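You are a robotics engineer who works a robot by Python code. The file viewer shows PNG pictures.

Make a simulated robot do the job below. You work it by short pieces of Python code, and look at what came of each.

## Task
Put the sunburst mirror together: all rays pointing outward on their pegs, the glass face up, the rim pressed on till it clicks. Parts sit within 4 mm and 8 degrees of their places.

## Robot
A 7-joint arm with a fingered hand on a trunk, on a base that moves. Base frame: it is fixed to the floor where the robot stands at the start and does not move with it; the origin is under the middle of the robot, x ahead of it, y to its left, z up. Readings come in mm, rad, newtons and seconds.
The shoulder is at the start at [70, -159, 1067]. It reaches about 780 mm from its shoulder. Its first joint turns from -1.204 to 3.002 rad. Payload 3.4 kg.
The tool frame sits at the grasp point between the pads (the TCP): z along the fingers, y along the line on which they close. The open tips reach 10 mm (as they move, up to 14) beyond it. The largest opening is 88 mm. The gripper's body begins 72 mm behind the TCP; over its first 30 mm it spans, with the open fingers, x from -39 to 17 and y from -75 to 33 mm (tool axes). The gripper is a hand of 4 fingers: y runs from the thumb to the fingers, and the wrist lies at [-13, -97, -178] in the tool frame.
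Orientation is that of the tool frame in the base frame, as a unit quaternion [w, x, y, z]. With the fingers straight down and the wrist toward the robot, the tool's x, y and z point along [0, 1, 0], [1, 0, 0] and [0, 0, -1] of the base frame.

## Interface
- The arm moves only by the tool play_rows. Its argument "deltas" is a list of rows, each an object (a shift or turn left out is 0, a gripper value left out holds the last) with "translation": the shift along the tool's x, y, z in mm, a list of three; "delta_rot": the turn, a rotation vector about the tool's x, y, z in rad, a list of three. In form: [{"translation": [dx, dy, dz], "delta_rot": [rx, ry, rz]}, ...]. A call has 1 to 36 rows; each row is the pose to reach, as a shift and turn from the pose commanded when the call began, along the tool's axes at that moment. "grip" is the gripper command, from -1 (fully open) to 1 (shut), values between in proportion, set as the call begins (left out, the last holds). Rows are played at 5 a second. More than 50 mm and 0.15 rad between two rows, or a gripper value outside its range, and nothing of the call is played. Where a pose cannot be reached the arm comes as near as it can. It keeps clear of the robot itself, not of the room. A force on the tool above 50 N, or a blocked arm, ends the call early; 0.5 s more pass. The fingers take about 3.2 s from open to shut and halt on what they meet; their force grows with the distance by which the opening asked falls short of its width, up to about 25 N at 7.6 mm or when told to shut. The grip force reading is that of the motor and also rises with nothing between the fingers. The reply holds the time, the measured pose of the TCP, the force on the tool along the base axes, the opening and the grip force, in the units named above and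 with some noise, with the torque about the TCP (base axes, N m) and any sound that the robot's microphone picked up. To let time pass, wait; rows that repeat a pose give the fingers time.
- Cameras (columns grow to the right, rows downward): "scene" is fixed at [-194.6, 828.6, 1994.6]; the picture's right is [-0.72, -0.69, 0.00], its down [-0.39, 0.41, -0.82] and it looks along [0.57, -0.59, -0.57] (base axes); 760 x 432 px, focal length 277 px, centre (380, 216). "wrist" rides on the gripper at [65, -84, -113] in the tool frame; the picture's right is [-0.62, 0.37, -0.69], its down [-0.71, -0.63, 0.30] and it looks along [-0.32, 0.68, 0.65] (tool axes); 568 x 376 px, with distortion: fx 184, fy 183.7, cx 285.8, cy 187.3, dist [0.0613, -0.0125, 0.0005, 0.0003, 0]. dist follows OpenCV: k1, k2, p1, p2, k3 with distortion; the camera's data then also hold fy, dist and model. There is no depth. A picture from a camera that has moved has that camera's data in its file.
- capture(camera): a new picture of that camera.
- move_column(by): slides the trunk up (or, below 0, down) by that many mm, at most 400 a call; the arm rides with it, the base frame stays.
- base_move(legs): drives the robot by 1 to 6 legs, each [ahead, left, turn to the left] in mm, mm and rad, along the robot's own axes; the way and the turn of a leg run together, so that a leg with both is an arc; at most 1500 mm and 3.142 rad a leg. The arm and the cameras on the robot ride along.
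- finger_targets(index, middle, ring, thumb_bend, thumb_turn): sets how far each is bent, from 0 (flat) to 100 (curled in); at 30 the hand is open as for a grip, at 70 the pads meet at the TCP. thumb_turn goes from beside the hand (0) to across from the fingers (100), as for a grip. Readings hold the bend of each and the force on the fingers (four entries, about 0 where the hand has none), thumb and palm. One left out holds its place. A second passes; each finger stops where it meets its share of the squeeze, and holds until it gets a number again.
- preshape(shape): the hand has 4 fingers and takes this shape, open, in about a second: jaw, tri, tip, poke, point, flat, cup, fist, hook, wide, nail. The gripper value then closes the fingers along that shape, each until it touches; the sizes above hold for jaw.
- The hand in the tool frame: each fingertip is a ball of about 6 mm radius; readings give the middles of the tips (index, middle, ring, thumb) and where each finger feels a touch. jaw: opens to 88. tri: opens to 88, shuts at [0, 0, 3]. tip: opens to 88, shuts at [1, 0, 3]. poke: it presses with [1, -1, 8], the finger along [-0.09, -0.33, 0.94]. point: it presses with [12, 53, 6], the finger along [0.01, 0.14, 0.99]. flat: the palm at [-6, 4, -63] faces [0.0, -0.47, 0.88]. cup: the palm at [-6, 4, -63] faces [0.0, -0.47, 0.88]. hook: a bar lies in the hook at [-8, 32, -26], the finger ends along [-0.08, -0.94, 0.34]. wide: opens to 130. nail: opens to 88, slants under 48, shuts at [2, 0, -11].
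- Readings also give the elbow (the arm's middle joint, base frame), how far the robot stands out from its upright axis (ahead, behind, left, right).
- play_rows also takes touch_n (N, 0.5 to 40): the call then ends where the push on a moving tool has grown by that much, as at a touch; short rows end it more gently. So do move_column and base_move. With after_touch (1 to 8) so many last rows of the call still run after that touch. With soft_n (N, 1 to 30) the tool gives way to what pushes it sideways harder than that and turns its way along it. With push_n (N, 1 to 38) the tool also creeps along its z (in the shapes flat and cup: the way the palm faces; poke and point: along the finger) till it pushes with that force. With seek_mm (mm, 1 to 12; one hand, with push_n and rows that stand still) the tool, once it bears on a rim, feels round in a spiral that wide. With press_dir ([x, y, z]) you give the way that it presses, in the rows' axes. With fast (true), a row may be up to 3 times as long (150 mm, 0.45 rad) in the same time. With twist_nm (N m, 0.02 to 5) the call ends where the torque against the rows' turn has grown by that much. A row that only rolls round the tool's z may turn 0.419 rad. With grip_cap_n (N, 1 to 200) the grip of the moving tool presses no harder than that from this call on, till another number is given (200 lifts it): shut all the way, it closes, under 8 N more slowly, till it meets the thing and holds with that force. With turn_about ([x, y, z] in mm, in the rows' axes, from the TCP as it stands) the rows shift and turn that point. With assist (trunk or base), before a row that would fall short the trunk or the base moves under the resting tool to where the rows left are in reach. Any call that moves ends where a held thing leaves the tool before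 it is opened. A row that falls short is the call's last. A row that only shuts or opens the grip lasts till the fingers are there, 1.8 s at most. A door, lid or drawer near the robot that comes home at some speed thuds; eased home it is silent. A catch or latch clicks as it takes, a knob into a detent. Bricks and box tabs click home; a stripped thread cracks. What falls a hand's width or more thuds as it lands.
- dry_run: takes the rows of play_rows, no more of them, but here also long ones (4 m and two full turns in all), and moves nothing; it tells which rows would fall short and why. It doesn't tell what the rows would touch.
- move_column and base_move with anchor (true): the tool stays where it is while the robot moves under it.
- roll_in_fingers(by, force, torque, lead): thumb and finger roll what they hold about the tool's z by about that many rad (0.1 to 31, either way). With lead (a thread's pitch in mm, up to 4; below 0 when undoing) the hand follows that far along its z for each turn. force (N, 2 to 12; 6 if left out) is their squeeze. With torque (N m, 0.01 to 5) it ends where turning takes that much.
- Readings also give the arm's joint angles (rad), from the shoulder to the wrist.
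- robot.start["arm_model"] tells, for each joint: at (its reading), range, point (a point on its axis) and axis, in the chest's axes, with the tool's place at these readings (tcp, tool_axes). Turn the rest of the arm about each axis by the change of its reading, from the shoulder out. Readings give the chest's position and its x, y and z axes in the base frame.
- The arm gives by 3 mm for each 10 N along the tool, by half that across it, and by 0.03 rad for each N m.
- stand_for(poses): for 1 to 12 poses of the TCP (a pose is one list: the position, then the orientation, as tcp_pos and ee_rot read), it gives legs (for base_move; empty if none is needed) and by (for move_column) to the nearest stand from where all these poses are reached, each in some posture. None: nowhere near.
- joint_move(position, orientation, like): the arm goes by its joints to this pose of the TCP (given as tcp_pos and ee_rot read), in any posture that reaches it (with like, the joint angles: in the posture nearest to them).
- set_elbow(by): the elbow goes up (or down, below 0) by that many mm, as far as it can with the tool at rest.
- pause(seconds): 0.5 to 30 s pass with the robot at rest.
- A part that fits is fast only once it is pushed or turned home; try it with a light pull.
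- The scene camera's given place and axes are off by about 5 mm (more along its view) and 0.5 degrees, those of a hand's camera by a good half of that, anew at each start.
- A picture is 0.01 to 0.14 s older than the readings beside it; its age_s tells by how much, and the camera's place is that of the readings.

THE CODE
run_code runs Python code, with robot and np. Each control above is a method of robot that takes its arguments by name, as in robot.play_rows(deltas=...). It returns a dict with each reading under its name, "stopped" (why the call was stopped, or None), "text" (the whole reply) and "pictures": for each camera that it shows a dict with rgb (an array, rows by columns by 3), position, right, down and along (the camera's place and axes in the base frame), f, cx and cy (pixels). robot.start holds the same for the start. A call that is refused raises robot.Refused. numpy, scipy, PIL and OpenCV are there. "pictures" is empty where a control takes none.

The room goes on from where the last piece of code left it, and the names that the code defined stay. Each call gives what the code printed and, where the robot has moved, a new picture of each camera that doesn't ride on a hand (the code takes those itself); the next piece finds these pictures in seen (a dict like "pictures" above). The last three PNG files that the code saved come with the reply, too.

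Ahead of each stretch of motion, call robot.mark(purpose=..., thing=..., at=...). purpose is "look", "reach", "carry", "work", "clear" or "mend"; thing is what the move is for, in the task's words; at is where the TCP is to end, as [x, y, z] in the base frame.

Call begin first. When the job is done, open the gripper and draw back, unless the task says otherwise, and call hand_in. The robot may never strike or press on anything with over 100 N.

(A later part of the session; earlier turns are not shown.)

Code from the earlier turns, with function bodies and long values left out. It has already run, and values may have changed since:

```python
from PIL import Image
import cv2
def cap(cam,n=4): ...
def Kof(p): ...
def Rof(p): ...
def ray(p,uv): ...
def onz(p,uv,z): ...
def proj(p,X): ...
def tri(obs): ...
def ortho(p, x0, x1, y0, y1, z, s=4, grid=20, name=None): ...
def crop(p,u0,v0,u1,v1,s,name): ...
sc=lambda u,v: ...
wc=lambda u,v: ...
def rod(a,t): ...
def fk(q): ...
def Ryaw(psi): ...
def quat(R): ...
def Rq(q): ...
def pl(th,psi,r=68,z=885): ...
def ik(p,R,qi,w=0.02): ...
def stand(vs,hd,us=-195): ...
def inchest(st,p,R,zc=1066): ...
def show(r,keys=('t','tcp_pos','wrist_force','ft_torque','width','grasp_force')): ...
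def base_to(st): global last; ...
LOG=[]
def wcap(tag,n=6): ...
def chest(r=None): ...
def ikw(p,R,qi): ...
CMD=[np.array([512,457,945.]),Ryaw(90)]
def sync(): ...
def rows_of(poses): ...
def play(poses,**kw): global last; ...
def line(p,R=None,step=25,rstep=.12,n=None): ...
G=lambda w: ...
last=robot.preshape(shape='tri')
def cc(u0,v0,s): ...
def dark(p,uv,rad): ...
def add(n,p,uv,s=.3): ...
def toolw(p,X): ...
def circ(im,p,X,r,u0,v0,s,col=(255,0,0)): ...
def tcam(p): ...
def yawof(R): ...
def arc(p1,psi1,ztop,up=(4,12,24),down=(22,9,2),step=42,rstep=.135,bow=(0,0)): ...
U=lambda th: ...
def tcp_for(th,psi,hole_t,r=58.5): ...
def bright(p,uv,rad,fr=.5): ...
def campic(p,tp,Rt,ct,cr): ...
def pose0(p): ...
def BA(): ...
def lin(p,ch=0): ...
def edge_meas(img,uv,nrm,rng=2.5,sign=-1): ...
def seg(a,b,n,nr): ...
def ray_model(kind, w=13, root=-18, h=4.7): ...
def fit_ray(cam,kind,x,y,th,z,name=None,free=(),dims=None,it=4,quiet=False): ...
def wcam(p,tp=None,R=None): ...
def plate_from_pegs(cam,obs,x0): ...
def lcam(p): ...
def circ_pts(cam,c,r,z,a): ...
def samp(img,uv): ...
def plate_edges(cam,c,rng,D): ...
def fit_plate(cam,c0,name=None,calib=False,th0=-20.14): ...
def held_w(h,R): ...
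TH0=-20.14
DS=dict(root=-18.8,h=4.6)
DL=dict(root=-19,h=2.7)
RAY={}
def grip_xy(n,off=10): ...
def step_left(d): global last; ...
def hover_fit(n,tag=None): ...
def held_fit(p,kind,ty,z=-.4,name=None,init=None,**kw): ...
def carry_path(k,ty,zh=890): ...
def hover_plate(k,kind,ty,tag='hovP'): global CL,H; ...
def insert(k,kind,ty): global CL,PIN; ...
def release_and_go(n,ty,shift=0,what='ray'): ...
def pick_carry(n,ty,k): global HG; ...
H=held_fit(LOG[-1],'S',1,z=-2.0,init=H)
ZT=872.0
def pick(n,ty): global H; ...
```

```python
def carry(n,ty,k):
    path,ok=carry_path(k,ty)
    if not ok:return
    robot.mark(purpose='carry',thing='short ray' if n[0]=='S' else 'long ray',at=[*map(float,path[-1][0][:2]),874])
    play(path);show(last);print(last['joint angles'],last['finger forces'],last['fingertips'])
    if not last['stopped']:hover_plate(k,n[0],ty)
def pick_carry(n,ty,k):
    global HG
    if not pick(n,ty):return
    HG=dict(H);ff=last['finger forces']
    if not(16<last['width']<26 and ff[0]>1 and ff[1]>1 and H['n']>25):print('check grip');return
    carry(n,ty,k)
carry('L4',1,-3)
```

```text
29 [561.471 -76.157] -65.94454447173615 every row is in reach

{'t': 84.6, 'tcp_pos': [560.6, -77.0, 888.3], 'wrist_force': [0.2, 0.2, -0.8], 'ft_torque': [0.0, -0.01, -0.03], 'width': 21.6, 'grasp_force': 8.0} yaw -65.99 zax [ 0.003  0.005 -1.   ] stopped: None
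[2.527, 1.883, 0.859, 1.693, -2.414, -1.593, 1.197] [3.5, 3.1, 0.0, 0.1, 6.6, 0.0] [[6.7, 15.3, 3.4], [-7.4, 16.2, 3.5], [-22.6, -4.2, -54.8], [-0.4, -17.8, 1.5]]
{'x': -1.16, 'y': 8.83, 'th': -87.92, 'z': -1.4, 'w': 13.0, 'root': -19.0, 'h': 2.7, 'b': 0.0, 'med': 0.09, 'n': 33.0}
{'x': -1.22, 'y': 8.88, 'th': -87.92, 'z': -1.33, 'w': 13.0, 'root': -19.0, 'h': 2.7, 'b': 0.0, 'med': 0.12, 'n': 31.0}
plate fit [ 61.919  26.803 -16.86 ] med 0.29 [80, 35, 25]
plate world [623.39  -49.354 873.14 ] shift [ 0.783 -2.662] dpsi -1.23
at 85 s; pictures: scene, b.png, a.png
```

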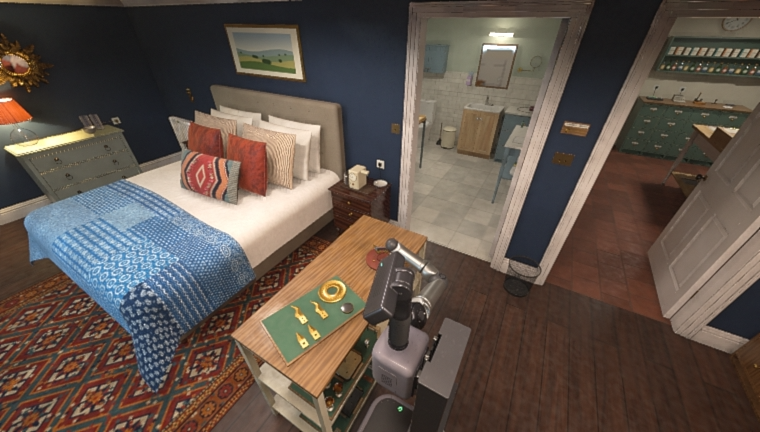

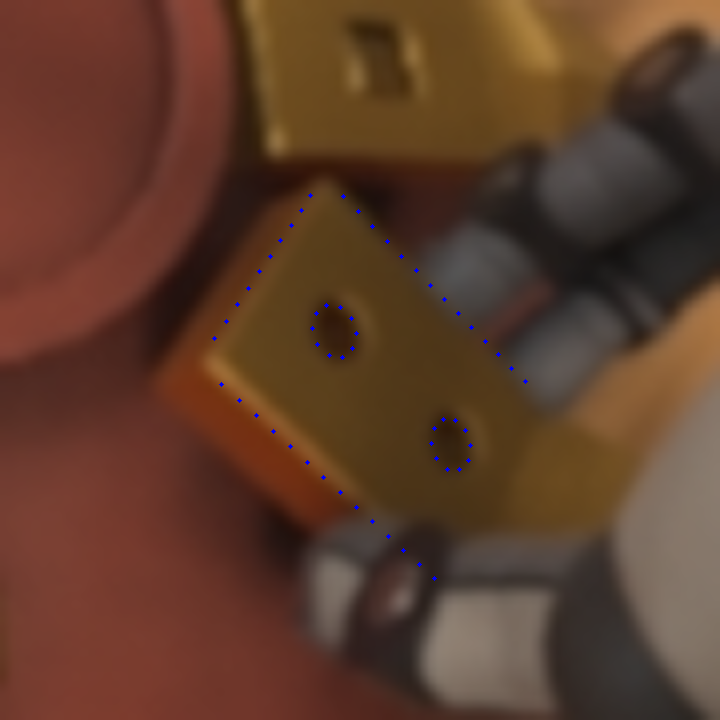

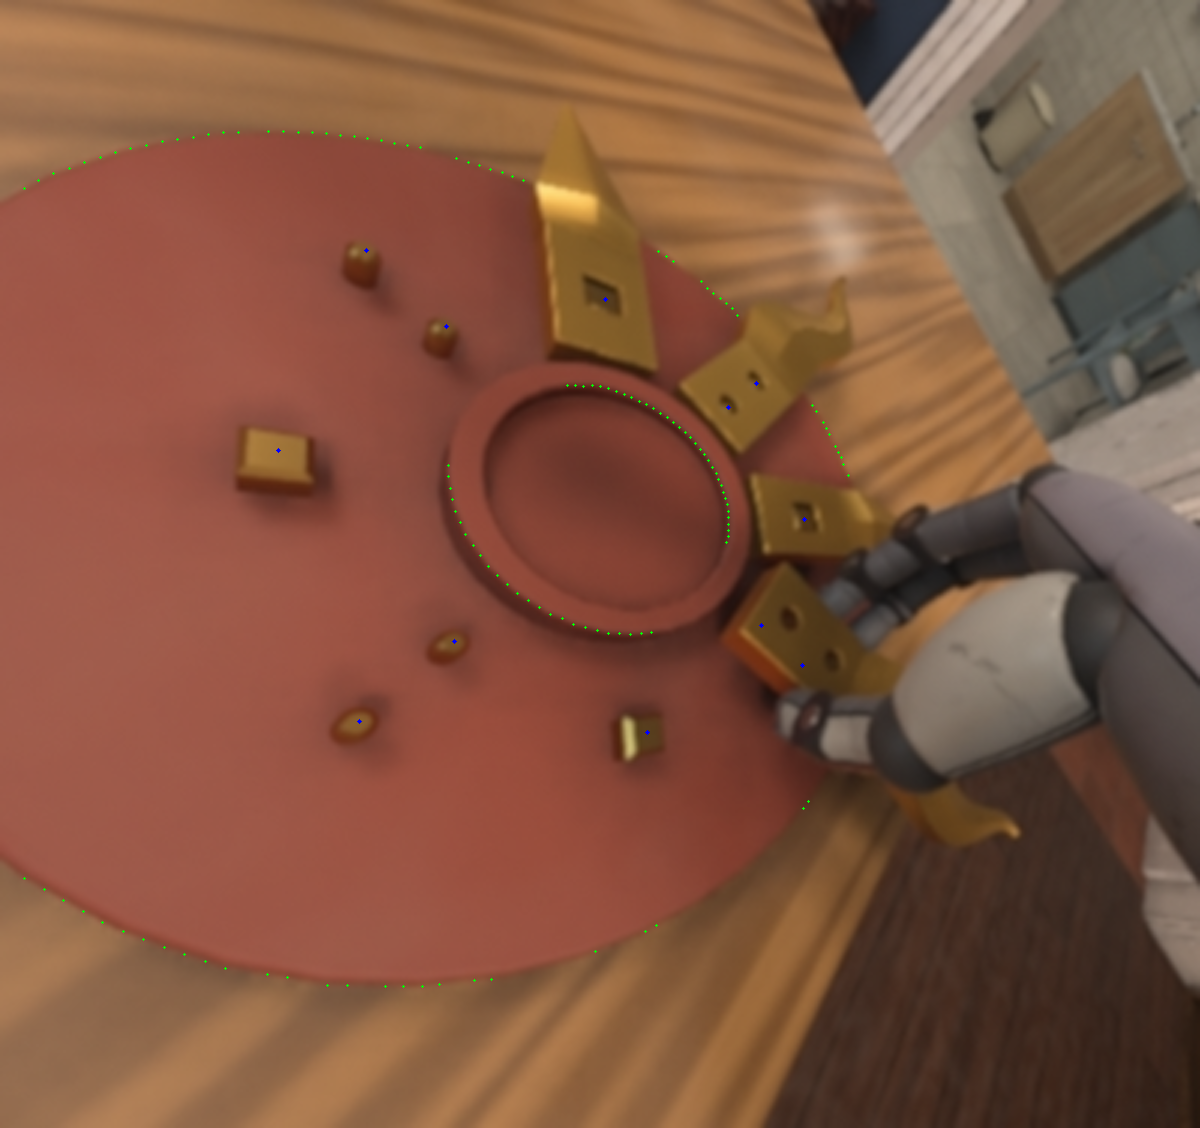

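```python
p=LOG[-1];cam=lcam(p)
def pegtiles(cam,c,ks,name,th0=TH0):
    tiles=[]
    for k in ks:
        for kind in ([0] if k%2==0 else [1,2]):
            P=c[:2]+[59,50,68][kind]*U(th0+45*k);im=ortho(cam,P[0]-8,P[0]+8,P[1]-8,P[1]+8,c[2],s=15,grid=0)[:239,:239].copy()
            cv2.drawMarker(im,(120,120),(0,0,255),0,12,1)
            if kind: cv2.circle(im,(120,120),int(1.6*15),(0,255,0),1)
            else: cv2.polylines(im,[np.array([120-15*3.3*1.414*U(th0+45*k+45+90*j)[::-1] for j in range(4)]).astype(np.int32)],True,(0,255,0),1)
            cv2.putText(im,f'{k},{kind}',(3,14),0,.5,(255,255,255));tiles.append(im)
    while len(tiles)%4:tiles.append(tiles[0]*0)
    Image.fromarray(np.vstack([np.hstack(tiles[i:i+4]) for i in range(0,len(tiles),4)])).save(name)
pegtiles(cam,CL,range(-2,5),'a.png')
```

```text
at 85 s; pictures: a.png
```

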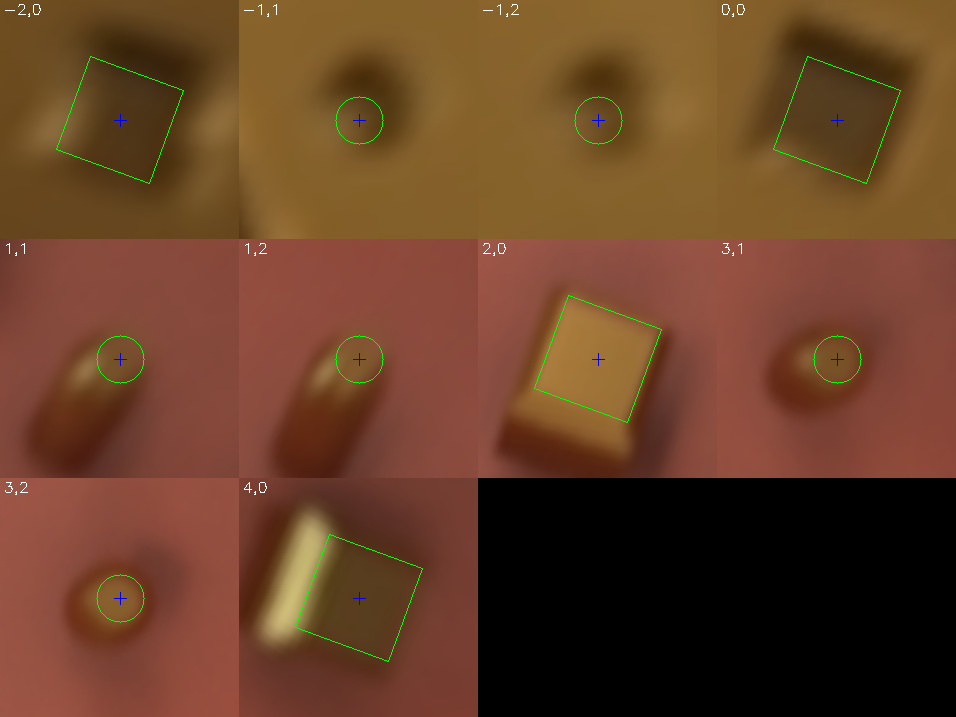

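```python
H.update(x=-.95,th=-88.3)
ok=insert(-3,'L',1)
```

```text
d [ 0.632 -2.357] -0.8538280343647102
{'t': 87.1, 'tcp_pos': [560.4, -78.5, 873.6], 'wrist_force': [0.6, -1.5, 2.5], 'ft_torque': [-0.03, -0.05, 0.0], 'width': 21.6, 'grasp_force': 8.3} yaw -66.46 zax [ 0.007  0.008 -1.   ] stopped: None
plate fit [61.632 28.572 -3.121] med 0.28 [74, 37, 25]
{'x': -0.9, 'y': 9.1, 'th': -88.98, 'z': -1.4, 'w': 13.0, 'root': -19.0, 'h': 2.7, 'b': 0.0, 'med': 0.1, 'n': 45.0}
err [ 0.103 -0.694] peg top below TCP -3.120648997203569
at 87 s; pictures: scene, b.png
```

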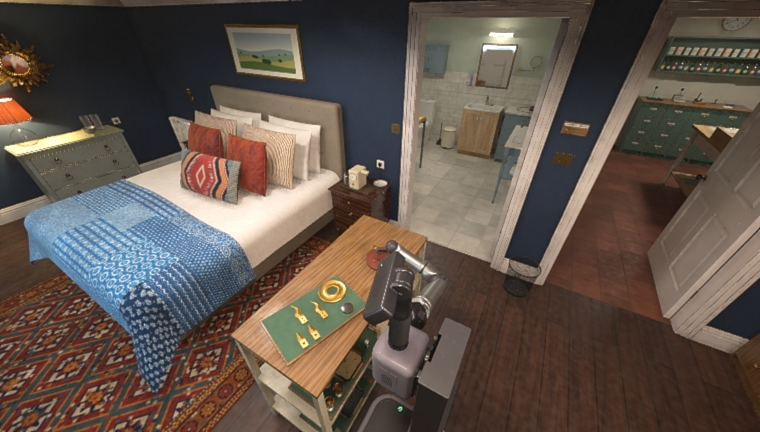

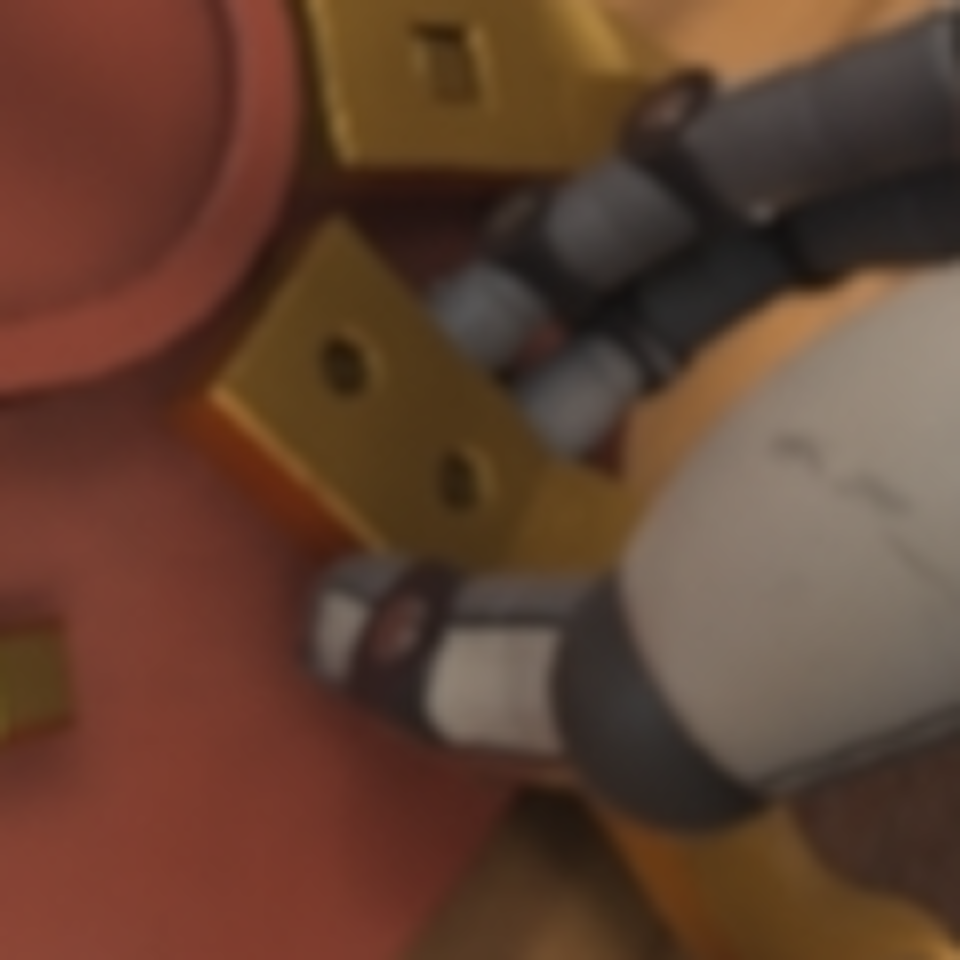

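```python
RAY['S2']=(495.5,516,-6.6);RAY['S3']=(499.3,572.7,-5.8);RAY['L1']=(599.3,452,-1.7);RAY['L2']=(599.8,511.3,-6.9)
def hover_fit(n,tag=None):
    p=wcap('hov'+n);kind=n[0];x,y,th=RAY[n];cam=wcam(p,tp=(pose0(p)[0]+CMD[0])/2)
    r=fit_ray(cam,kind,x,y,th,ZT,dims=DS if kind=='S' else DL,name='a.png');print('before',RAY[n]);crop(p,0,0,568,376,2,'w.png');return r
release_and_go('S2',-1,what='long ray')
```

```text
20 every row is in reach

{'t': 89.1, 'tcp_pos': [561.4, -78.9, 874.4], 'wrist_force': [-0.2, 0.5, 2.3], 'ft_torque': [-0.06, -0.01, 0.0], 'width': 37.0, 'grasp_force': 0.0} yaw -66.46 zax [ 0.003  0.007 -1.   ] stopped: None
{'t': 94.6, 'tcp_pos': [504.4, 515.3, 908.1], 'wrist_force': [-0.3, 0.3, -0.3], 'ft_torque': [-0.01, 0.01, 0.02], 'width': 37.8, 'grasp_force': 0.1} yaw -96.42 zax [-0.004  0.004 -1.   ] stopped: None
[2.3, -0.201, 0.635, 1.412, -0.644, -1.574, 2.824]
{'x': 496.44, 'y': 517.13, 'th': -6.49, 'z': 872.0, 'w': 13.0, 'root': -18.8, 'h': 4.6, 'b': 0.0, 'med': 0.07, 'n': 38.0}
before (495.5, 516, -6.6)
at 95 s; pictures: scene, a.png, w.png
```

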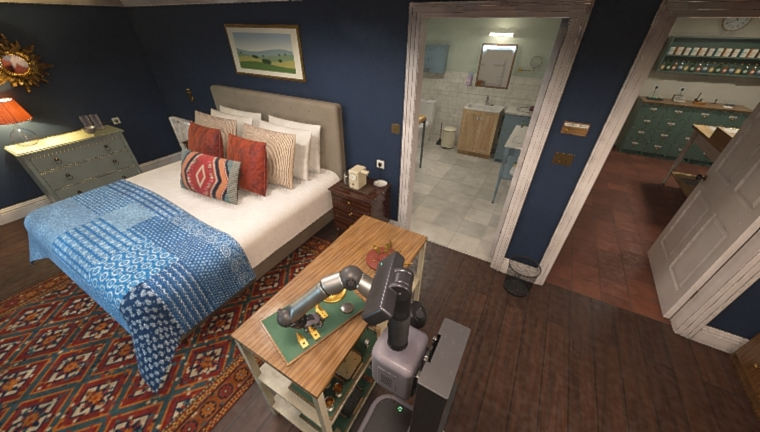

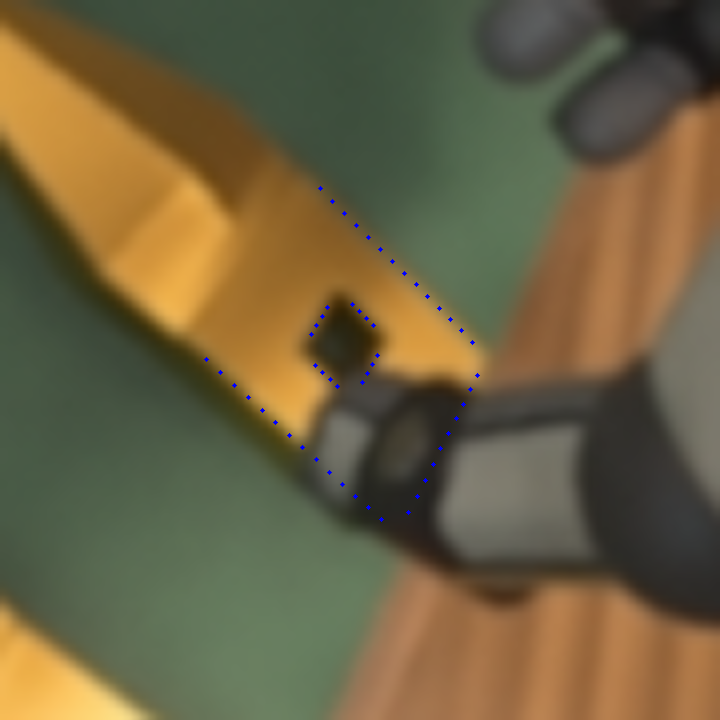

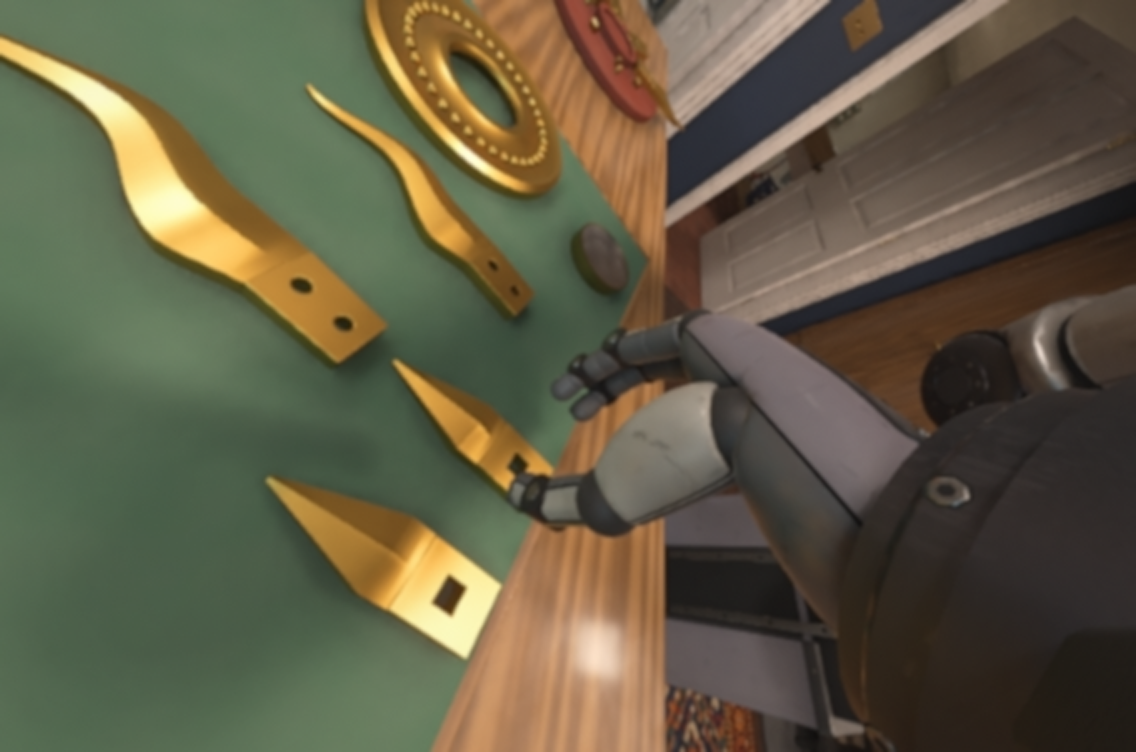

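```python
RAY['S2']=(496.2,516.9,-6.5)
pick_carry('S2',-1,4)
```

```text
{'t': 97.3, 'tcp_pos': [506.0, 515.4, 871.2], 'wrist_force': [0.1, 0.4, 4.2], 'ft_torque': [-0.08, -0.04, -0.02], 'width': 37.8, 'grasp_force': 0.1} yaw -96.31 zax [-0.002  0.    -1.   ] stopped: None
[3.4, 0.4, 0.1, 0.1, 0.1, 0.0] [[10.9, 26.0, 9.8], None, None, None]
{'t': 99.4, 'tcp_pos': [504.0, 513.1, 872.1], 'wrist_force': [-0.8, -1.4, 5.8], 'ft_torque': [-0.13, 0.0, -0.06], 'width': 19.7, 'grasp_force': 8.2} yaw -96.31 zax [-0.002 -0.002 -1.   ] stopped: None
[10.4, 3.5, 0.0, 0.0, 8.5, 0.0] [[7.9, 14.0, 4.0], [-6.9, 15.3, 3.5], [-21.0, -5.7, -50.7], [0.7, -19.7, 2.3]]
{'x': -0.96, 'y': -9.48, 'th': 92.78, 'z': -1.4, 'w': 13.0, 'root': -18.8, 'h': 4.6, 'b': 0.0, 'med': 0.08, 'n': 20.0}
{'x': 1.23, 'y': -11.27, 'th': 92.53, 'z': -4.12, 'w': 13.0, 'root': -18.8, 'h': 4.6, 'b': 0.0, 'med': 0.08, 'n': 22.0}
finger centre -1.1249999999999996
check grip
at 99 s; pictures: scene, a.png
```

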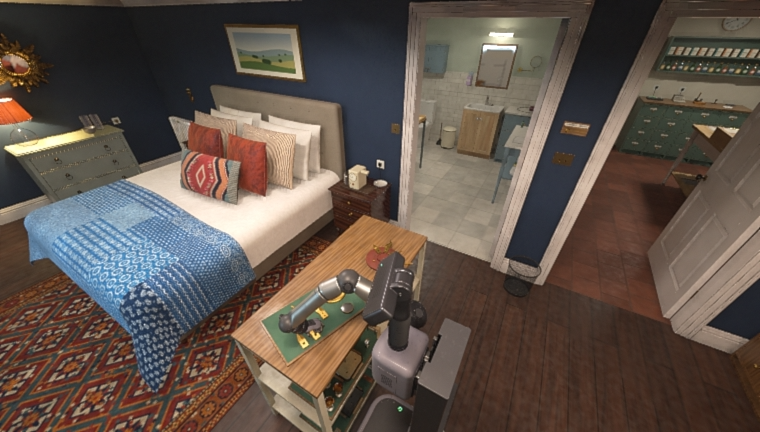

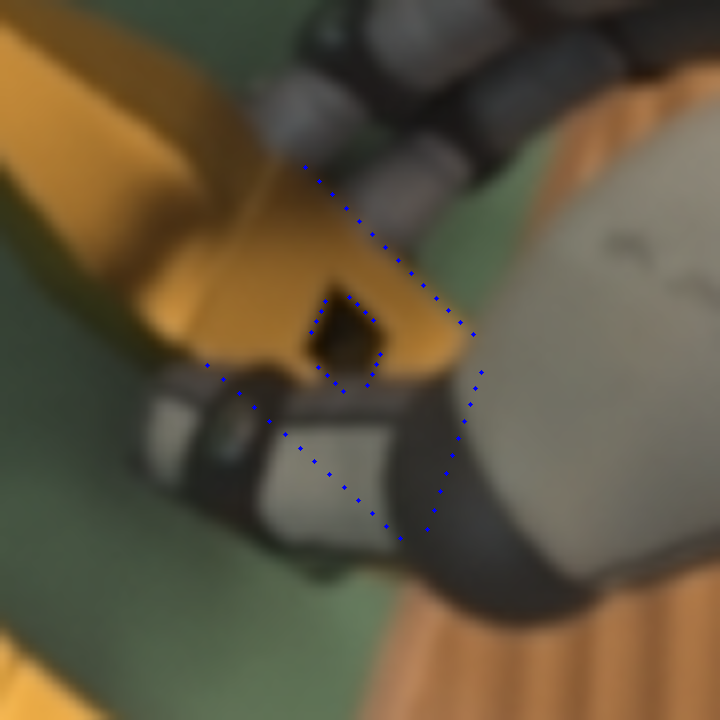

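```python
PIC={p['tag']:p for p in LOG};w2=cc(0,0,2)
def rayframe_cam(p,n,init):
    cam=wcam(p);r=fit_ray(cam,n[0],*init,ZT,dims=DS if n[0]=='S' else DL,quiet=True);r=fit_ray(cam,n[0],r['x'],r['y'],r['th'],ZT,dims=DS if n[0]=='S' else DL)
    Rz=rod([0,0,1],np.radians(r['th']));q=dict(cam);q['position']=Rz.T@(cam['position']-[r['x'],r['y'],ZT]);q['right'],q['down'],q['along']=(Rz.T@Rof(cam)).T;return q
import warnings;warnings.simplefilter('ignore')
ob=[(rayframe_cam(PIC[t],n,RAY[n]),w2(*uv)) for t,n,uv in [('hovS2','S2',(394,359)),('hovS2','S3',(266,478)),('hovS4','S3',(529,651)),('hovL3','S3',(427,394)),('hovL3','S2',(312,510))]]
TIPS,e=tri(ob);print(TIPS,e)
ob=[(rayframe_cam(PIC[t],n,RAY[n]),uv) for t,n,uv in [('hovS2','L1',w2(307,85)),('hovL3','L2',w2(584,684)),('hovL3','L3',w2(623,565)),('preS1b','L1',wc(900,824))]]
TIPL,e=tri(ob);print(TIPL,e)
crop(LOG[-1],170,130,320,250,8,'a.png');
```

```text
{'x': 496.01, 'y': 517.27, 'th': -6.45, 'z': 872.0, 'w': 13.0, 'root': -18.8, 'h': 4.6, 'b': 0.0, 'med': 0.07, 'n': 38.0}
{'x': 499.57, 'y': 574.04, 'th': -5.69, 'z': 872.0, 'w': 13.0, 'root': -18.8, 'h': 4.6, 'b': 0.0, 'med': 0.09, 'n': 36.0}
{'x': 499.29, 'y': 575.29, 'th': -5.64, 'z': 872.0, 'w': 13.0, 'root': -18.8, 'h': 4.6, 'b': 0.0, 'med': 0.08, 'n': 50.0}
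{'x': 499.78, 'y': 574.5, 'th': -5.96, 'z': 872.0, 'w': 13.0, 'root': -18.8, 'h': 4.6, 'b': 0.0, 'med': 0.08, 'n': 51.0}
{'x': 496.03, 'y': 517.22, 'th': -5.93, 'z': 872.0, 'w': 13.0, 'root': -18.8, 'h': 4.6, 'b': 0.0, 'med': 0.45, 'n': 20.0}
[73.408 -0.443 -7.766] [array([-0.4,  0.2]), array([ 1.6, -1.4]), array([ 0.3, -0.5]), array([-0.3,  0.5]), array([ 0.8, -1.2])]
{'x': 600.85, 'y': 452.69, 'th': 1.97, 'z': 872.0, 'w': 13.0, 'root': -19.0, 'h': 2.7, 'b': 0.0, 'med': 0.19, 'n': 5.0}
{'x': 600.22, 'y': 512.35, 'th': -6.86, 'z': 872.0, 'w': 13.0, 'root': -19.0, 'h': 2.7, 'b': 0.0, 'med': 0.16, 'n': 48.0}
{'x': 608.54, 'y': 567.51, 'th': -5.93, 'z': 872.0, 'w': 13.0, 'root': -19.0, 'h': 2.7, 'b': 0.0, 'med': 0.09, 'n': 57.0}
{'x': 599.67, 'y': 452.26, 'th': -1.73, 'z': 872.0, 'w': 13.0, 'root': -19.0, 'h': 2.7, 'b': 0.0, 'med': 0.09, 'n': 58.0}
[68.509 -6.329 23.177] [array([-13.7, -29.4]), array([-15.6,  -0.8]), array([ -6.9, -12.7]), array([4.3, 2.6])]
at 99 s; pictures: a.png
```

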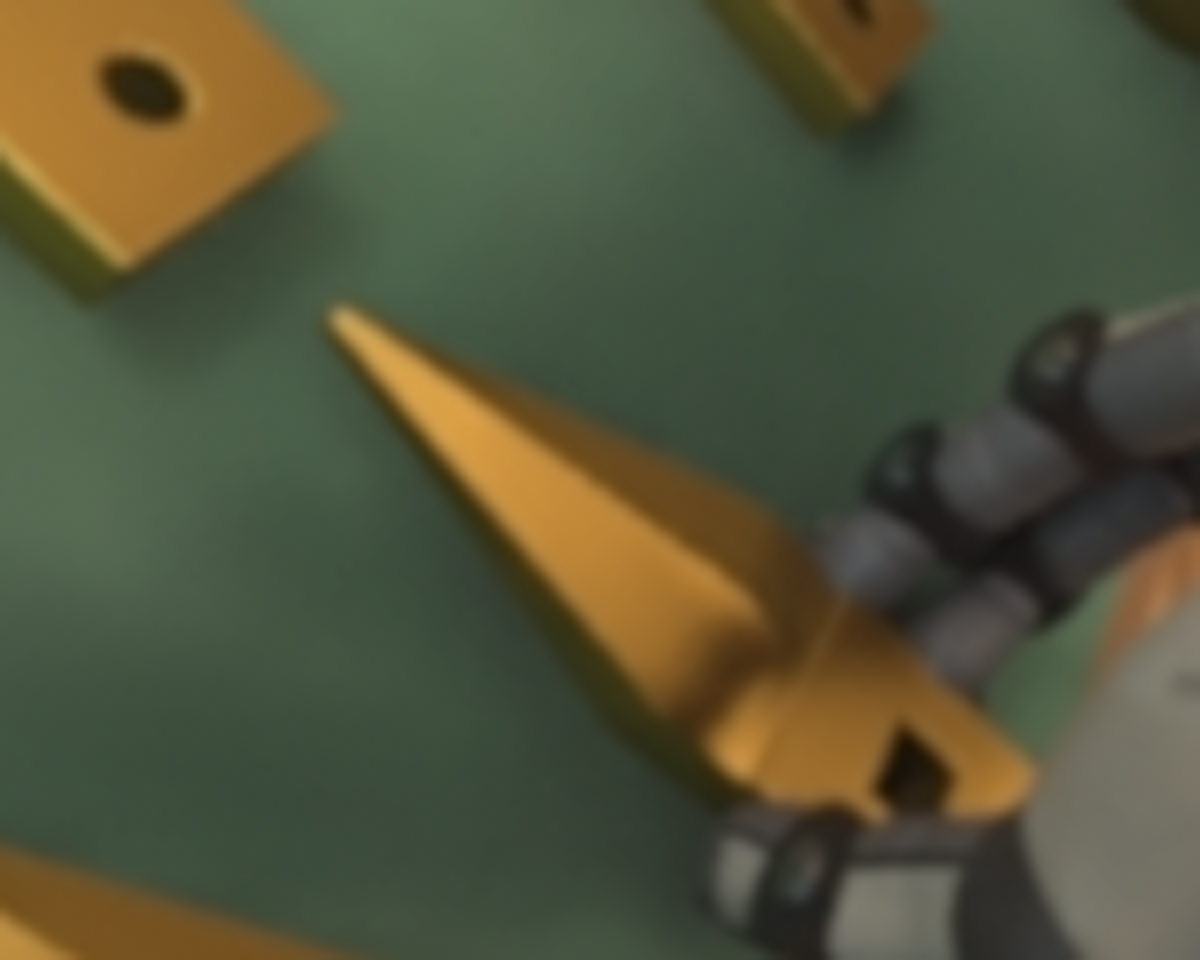

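```python
for q,uv in ob: print(q['position'],onz(q,uv,-7.3))
def tip_yaw(p,uv,TIP):
    t=onz(tcam(p),uv,H['z']+TIP[2]);v=t[:2]-[H['x'],H['y']];a=np.degrees(np.arctan2(v[1],v[0])-np.arctan2(TIP[1],TIP[0]));print('tip len',np.linalg.norm(v),'th',a);return a
TIPS=np.array([73.4,0,-7.3])
H['th']=tip_yaw(LOG[-1],cc(170,130,8)(333,310),TIPS);HG=dict(H)
carry('S2',-1,4);crop(LOG[-1],170,130,320,250,8,'c.png');
```

```text
[-16.958 140.067 148.159] [ 67.218 -27.519  -7.3  ]
[-48.301 -34.169 150.654] [114.815   8.126  -7.3  ]
[-51.416 -89.114 150.654] [113.906   8.733  -7.3  ]
[-160.869  -80.588  146.006] [114.419  10.244  -7.3  ]
tip len 73.80167529196147 th 93.32032509944455
30 [559.298 -22.83 ] 66.53967490055547 every row is in reach

{'t': 106.9, 'tcp_pos': [558.1, -23.1, 888.3], 'wrist_force': [0.2, 0.2, -0.2], 'ft_torque': [0.0, 0.02, -0.03], 'width': 18.3, 'grasp_force': 8.1} yaw 66.46 zax [ 0.003  0.005 -1.   ] stopped: None
[2.536, 1.651, 0.712, 1.065, -1.035, -1.555, -1.456] [6.1, 3.1, 0.0, 0.0, 9.0, 0.0] [[7.9, 14.0, 4.0], [-6.9, 15.3, 3.5], [-20.8, -4.4, -55.3], [0.2, -20.5, 3.4]]
{'x': -1.57, 'y': -9.3, 'th': 91.32, 'z': -1.4, 'w': 13.0, 'root': -18.8, 'h': 4.6, 'b': 0.0, 'med': 0.09, 'n': 23.0}
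{'x': -0.39, 'y': -10.2, 'th': 91.55, 'z': -2.79, 'w': 13.0, 'root': -18.8, 'h': 4.6, 'b': 0.0, 'med': 0.11, 'n': 23.0}
plate fit [ 65.451 -23.71  -16.738] med 0.19 [36, 20, 17]
plate world [624.749 -46.541 873.262] shift [2.165 1.754] dpsi 2.15
at 107 s; pictures: scene, b.png, a.png, c.png
```

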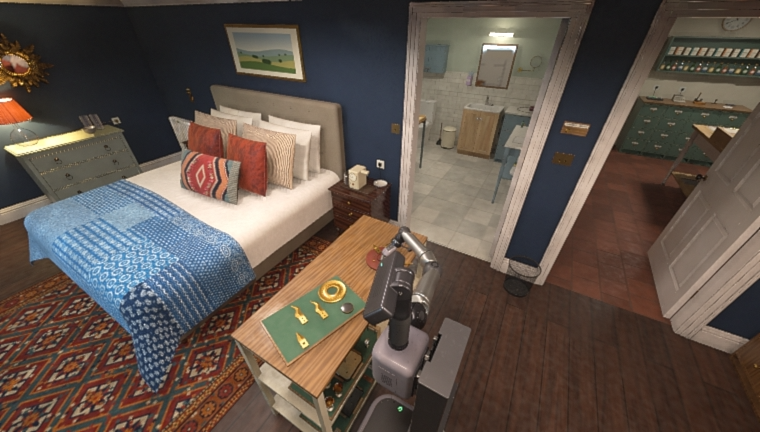

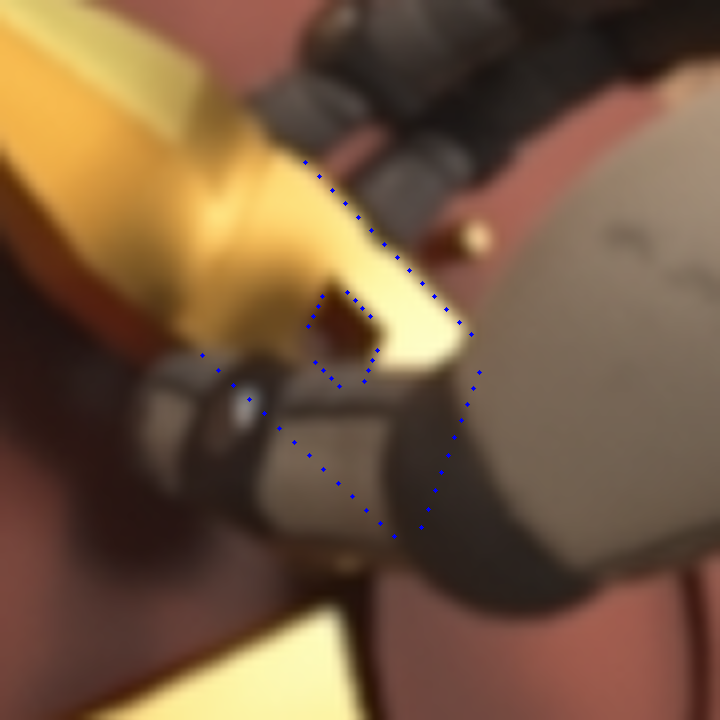

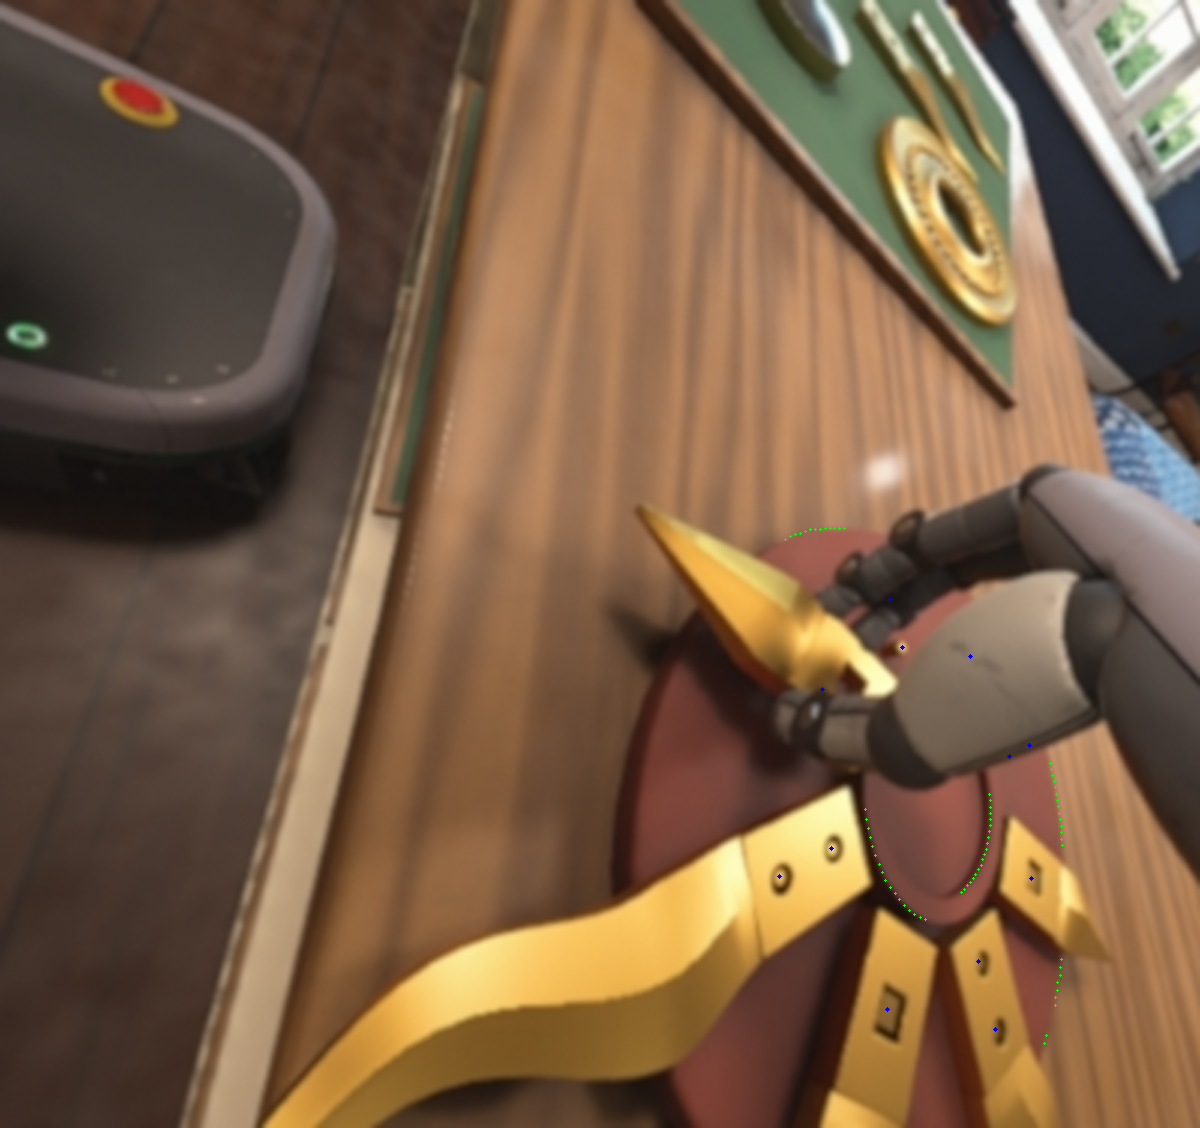

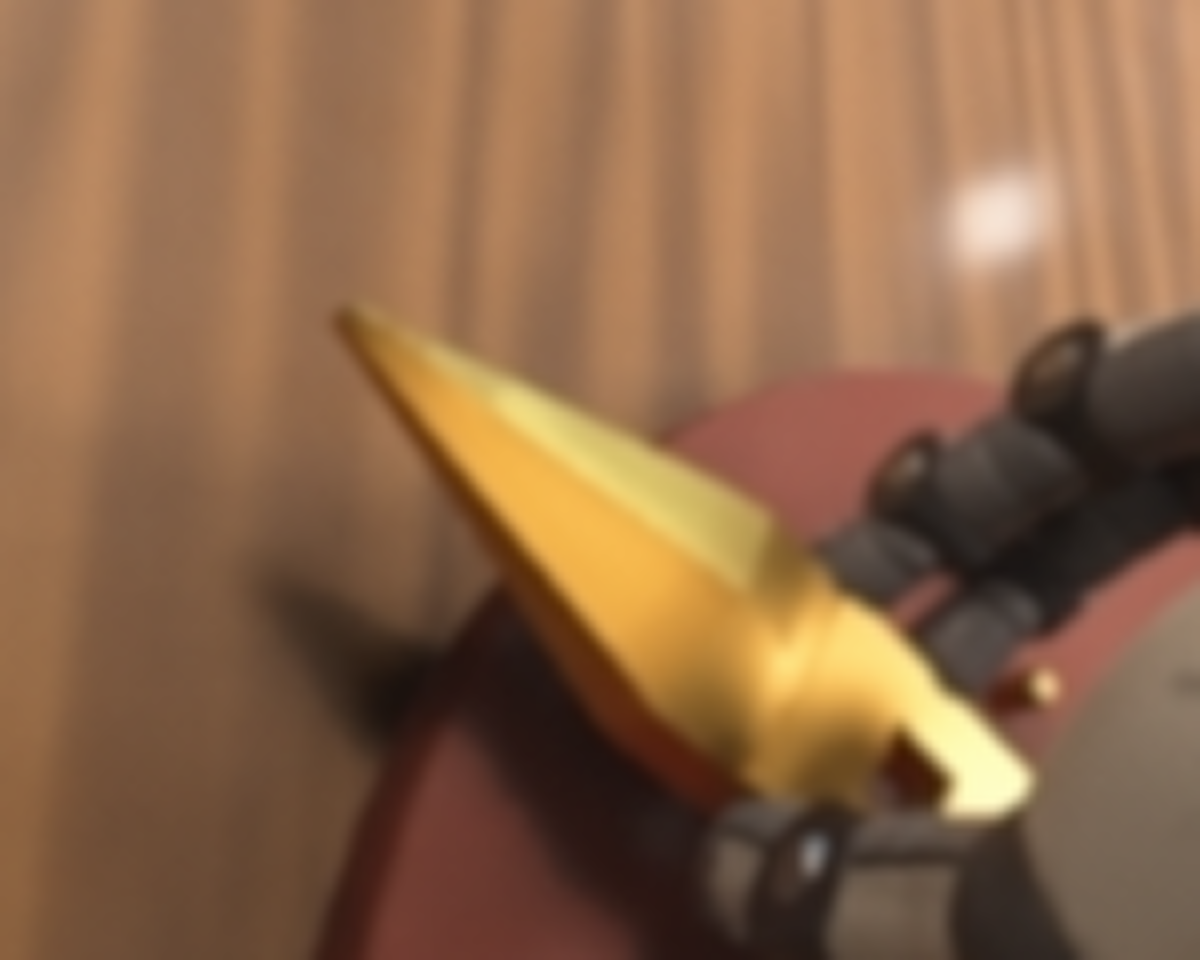

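```python
p=LOG[-1];cam=lcam(p)
H['th']=tip_yaw(p,cc(170,130,8)(338,308),TIPS)
def pegcheck(cam,lst):
    ob=[]
    for k,kind,rad in lst:
        uv=proj(cam,[*(CL[:2]+[59,50,68][kind]*U(TH0+45*k)),CL[2]])[0];b=bright(cam,uv,rad);print(k,kind,np.subtract(b,uv).round(2));ob.append((k,kind,np.array(b)))
    return plate_from_pegs(cam,ob,[*CL,TH0])
pegcheck(cam,[(3,1,3.5),(-3,1,3),(-3,2,3.3)])
for k in (-3,-2,-1,0):
    kind='S' if k%2==0 else 'L';P=CL[:2]+59*U(TH0+45*k);r=fit_ray(cam,kind,*P,TH0+45*k,CL[2]+1.7,dims=DS if kind=='S' else DL,quiet=True);print(k,np.array([r['x'],r['y']])-P,r['th']-TH0-45*k,r['n'])
pegtiles(cam,CL,[-3,-2,-1,0,3],'a.png');print(pose0(p)[0])
```

```text
tip len 73.41772132933876 th 92.45904287681418
3 1 [ 0.14 -0.1 ]
-3 1 [-4.9 -1.3]
-3 2 [-4.08 -1.3 ]
plate [ 60.69  -25.867 -14.821 -22.865] rms 0.6822904552011965
-3 [-0.173 -0.068] 1.9716513679548484 43
-2 [-0.39  -0.035] 1.3766004666933043 34
-1 [-0.138  0.128] 0.23395272517606713 50
0 [-1.165  0.302] 0.3481432976228156 40
[558.689 -23.28  888.26 ]
at 107 s; pictures: a.png
```

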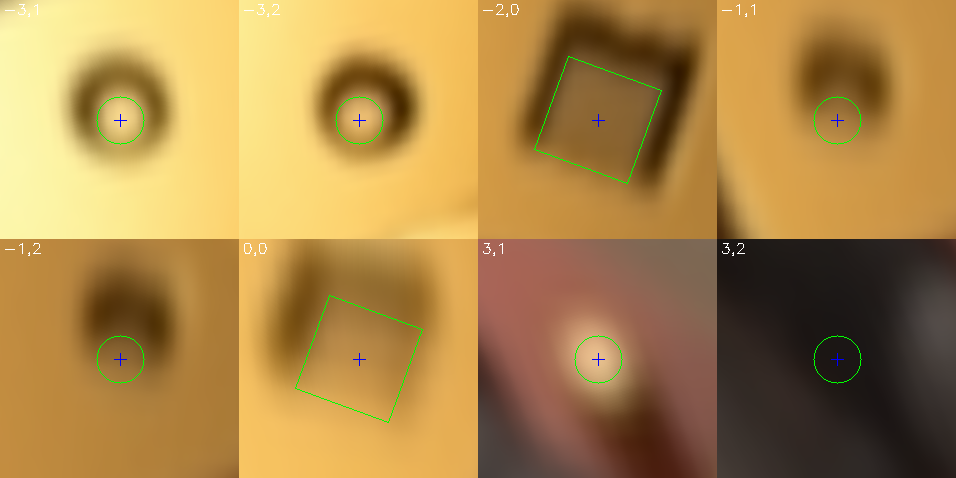

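```python
H.update(x=-1.45,y=-9.35)
ok=insert(4,'S',-1)
```

```text
d [1.982 1.528] 1.0034134083564368
{'t': 108.8, 'tcp_pos': [559.1, -22.6, 882.3], 'wrist_force': [-0.1, -0.5, 0.6], 'ft_torque': [-0.01, 0.01, -0.02], 'width': 17.9, 'grasp_force': 7.9} yaw 67.4 zax [ 0.001  0.004 -1.   ] stopped: stopped in row 7: the force on the tool changed by as much as was asked; the commanded pose now lies on the row's line, as far along as the tool got
plate fit [ 64.302 -25.379 -11.455] med 0.19 [33, 22, 18]
{'x': -1.19, 'y': -9.59, 'th': 93.52, 'z': -1.4, 'w': 13.0, 'root': -18.8, 'h': 4.6, 'b': 0.0, 'med': 0.09, 'n': 22.0}
err [ 0.508 -0.292] peg top below TCP -11.454708196272021
at 109 s; pictures: scene, b.png
```

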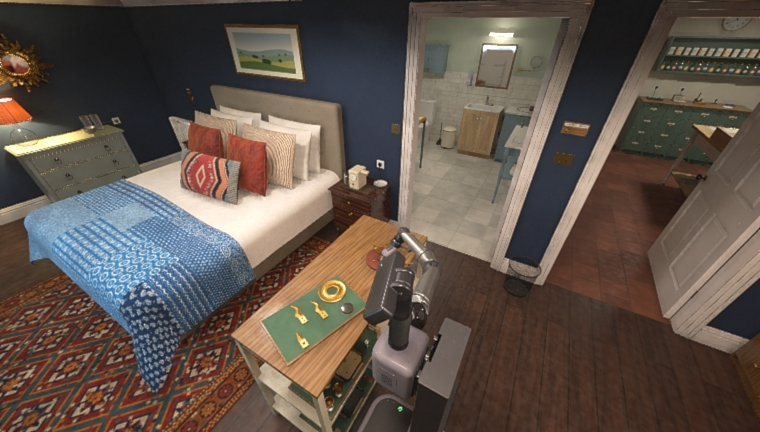

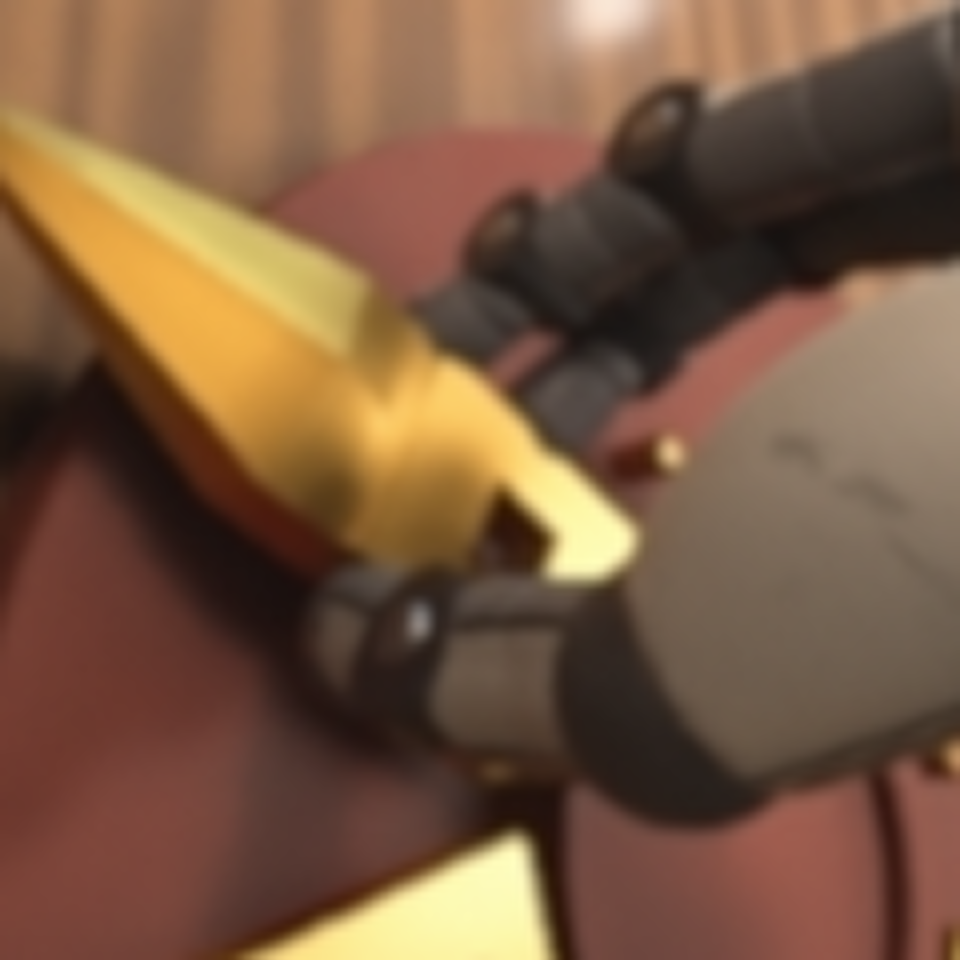

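```python
print(last['text'])
p=wcap('stuck',16);cam=lcam(p);CL=fit_plate(cam,[64.3,-25.4,-11.4]);pegtiles(cam,CL,[-3,-2,-1,0,3],'a.png')
ims=[]
for q in ([o for o in LOG if o['tag']=='gripS2'][-1],p):
    im=ortho(tcam(q),-22,18,-30,30,-1.4,s=12,grid=0);im=(255*(im/255)**.6).astype(np.uint8)
    for X in range(-20,18,5):cv2.line(im,(0,int((18-X)*12)),(12,int((18-X)*12)),(0,255,255));cv2.putText(im,str(X),(14,int((18-X)*12)+4),0,.4,(0,255,255))
    for Y in range(-25,30,5):cv2.line(im,(int((30-Y)*12),0),(int((30-Y)*12),12),(0,255,255));cv2.putText(im,str(Y),(int((30-Y)*12)-8,24),0,.4,(0,255,255))
    pg=pose0(p)[1].T@np.r_[CL[:2]+59*U(TH0+180),CL[2]];a=TH0+180-yawof(pose0(p)[1])
    cv2.polylines(im,[np.array([((np.array([18,30])-pg[[1,0]]-4.6*1.414*U(a+45+90*j))*12)[::-1] for j in range(4)]).astype(np.int32)],True,(0,255,0),1);ims.append(im)
print(pg,a);Image.fromarray(np.vstack(ims)).save('b.png')
```

```text
t: 108.8
tcp_pos: [559.1, -22.6, 882.3]
ee_rot: [0.0, 0.196, 0.981, 0.002]
wrist_force: [-0.1, -0.5, 0.6]
ft_torque: [-0.01, 0.01, -0.02]
width: 17.9
grasp_force: 7.9
shape: tri
bend: [61.0, 62.0, 100.0, 60.0, 100.0]
finger forces: [5.0, 3.6, 0.0, 0.0, 9.2, 0.0]
fingertips: [[7.9, 14.0, 4.0], [-6.9, 15.3, 3.5], [-20.8, -4.4, -55.3], [-1.1, -19.6, 3.2]]
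touch: [[8.0, 10.1, 3.6], [-7.7, 11.7, 2.7], -, [-1.0, -15.6, 2.9]]
joint angles: [2.52, 1.63, 0.677, 1.051, -0.993, -1.539, -1.491]
elbow: [265.0, 3.1, 1055.0]
joints allow a turn about the tool's z of: [4.538, -0.873]
trunk travel left (down, up): [-691.0, 149.0]
robot x, y, heading: [68.8, 405.5, 0.251]
stands out: [417.0, 244.0, 252.0, 680.0]
chest position: [71.8, 402.5, 1067.6]
chest axes: [[0.9696, 0.2447, 0.0003], [-0.2447, 0.9696, 0.0021], [0.0002, -0.0021, 1.0]]
stopped in row 7: the force on the tool changed by as much as was asked; the commanded pose now lies on the row's line, as far along as the tool got
plate fit [ 64.301 -25.383 -11.461] med 0.23 [34, 22, 18]
[-10.189  -1.313  11.44 ] 92.43117715274673
at 109 s; pictures: a.png, b.png
```

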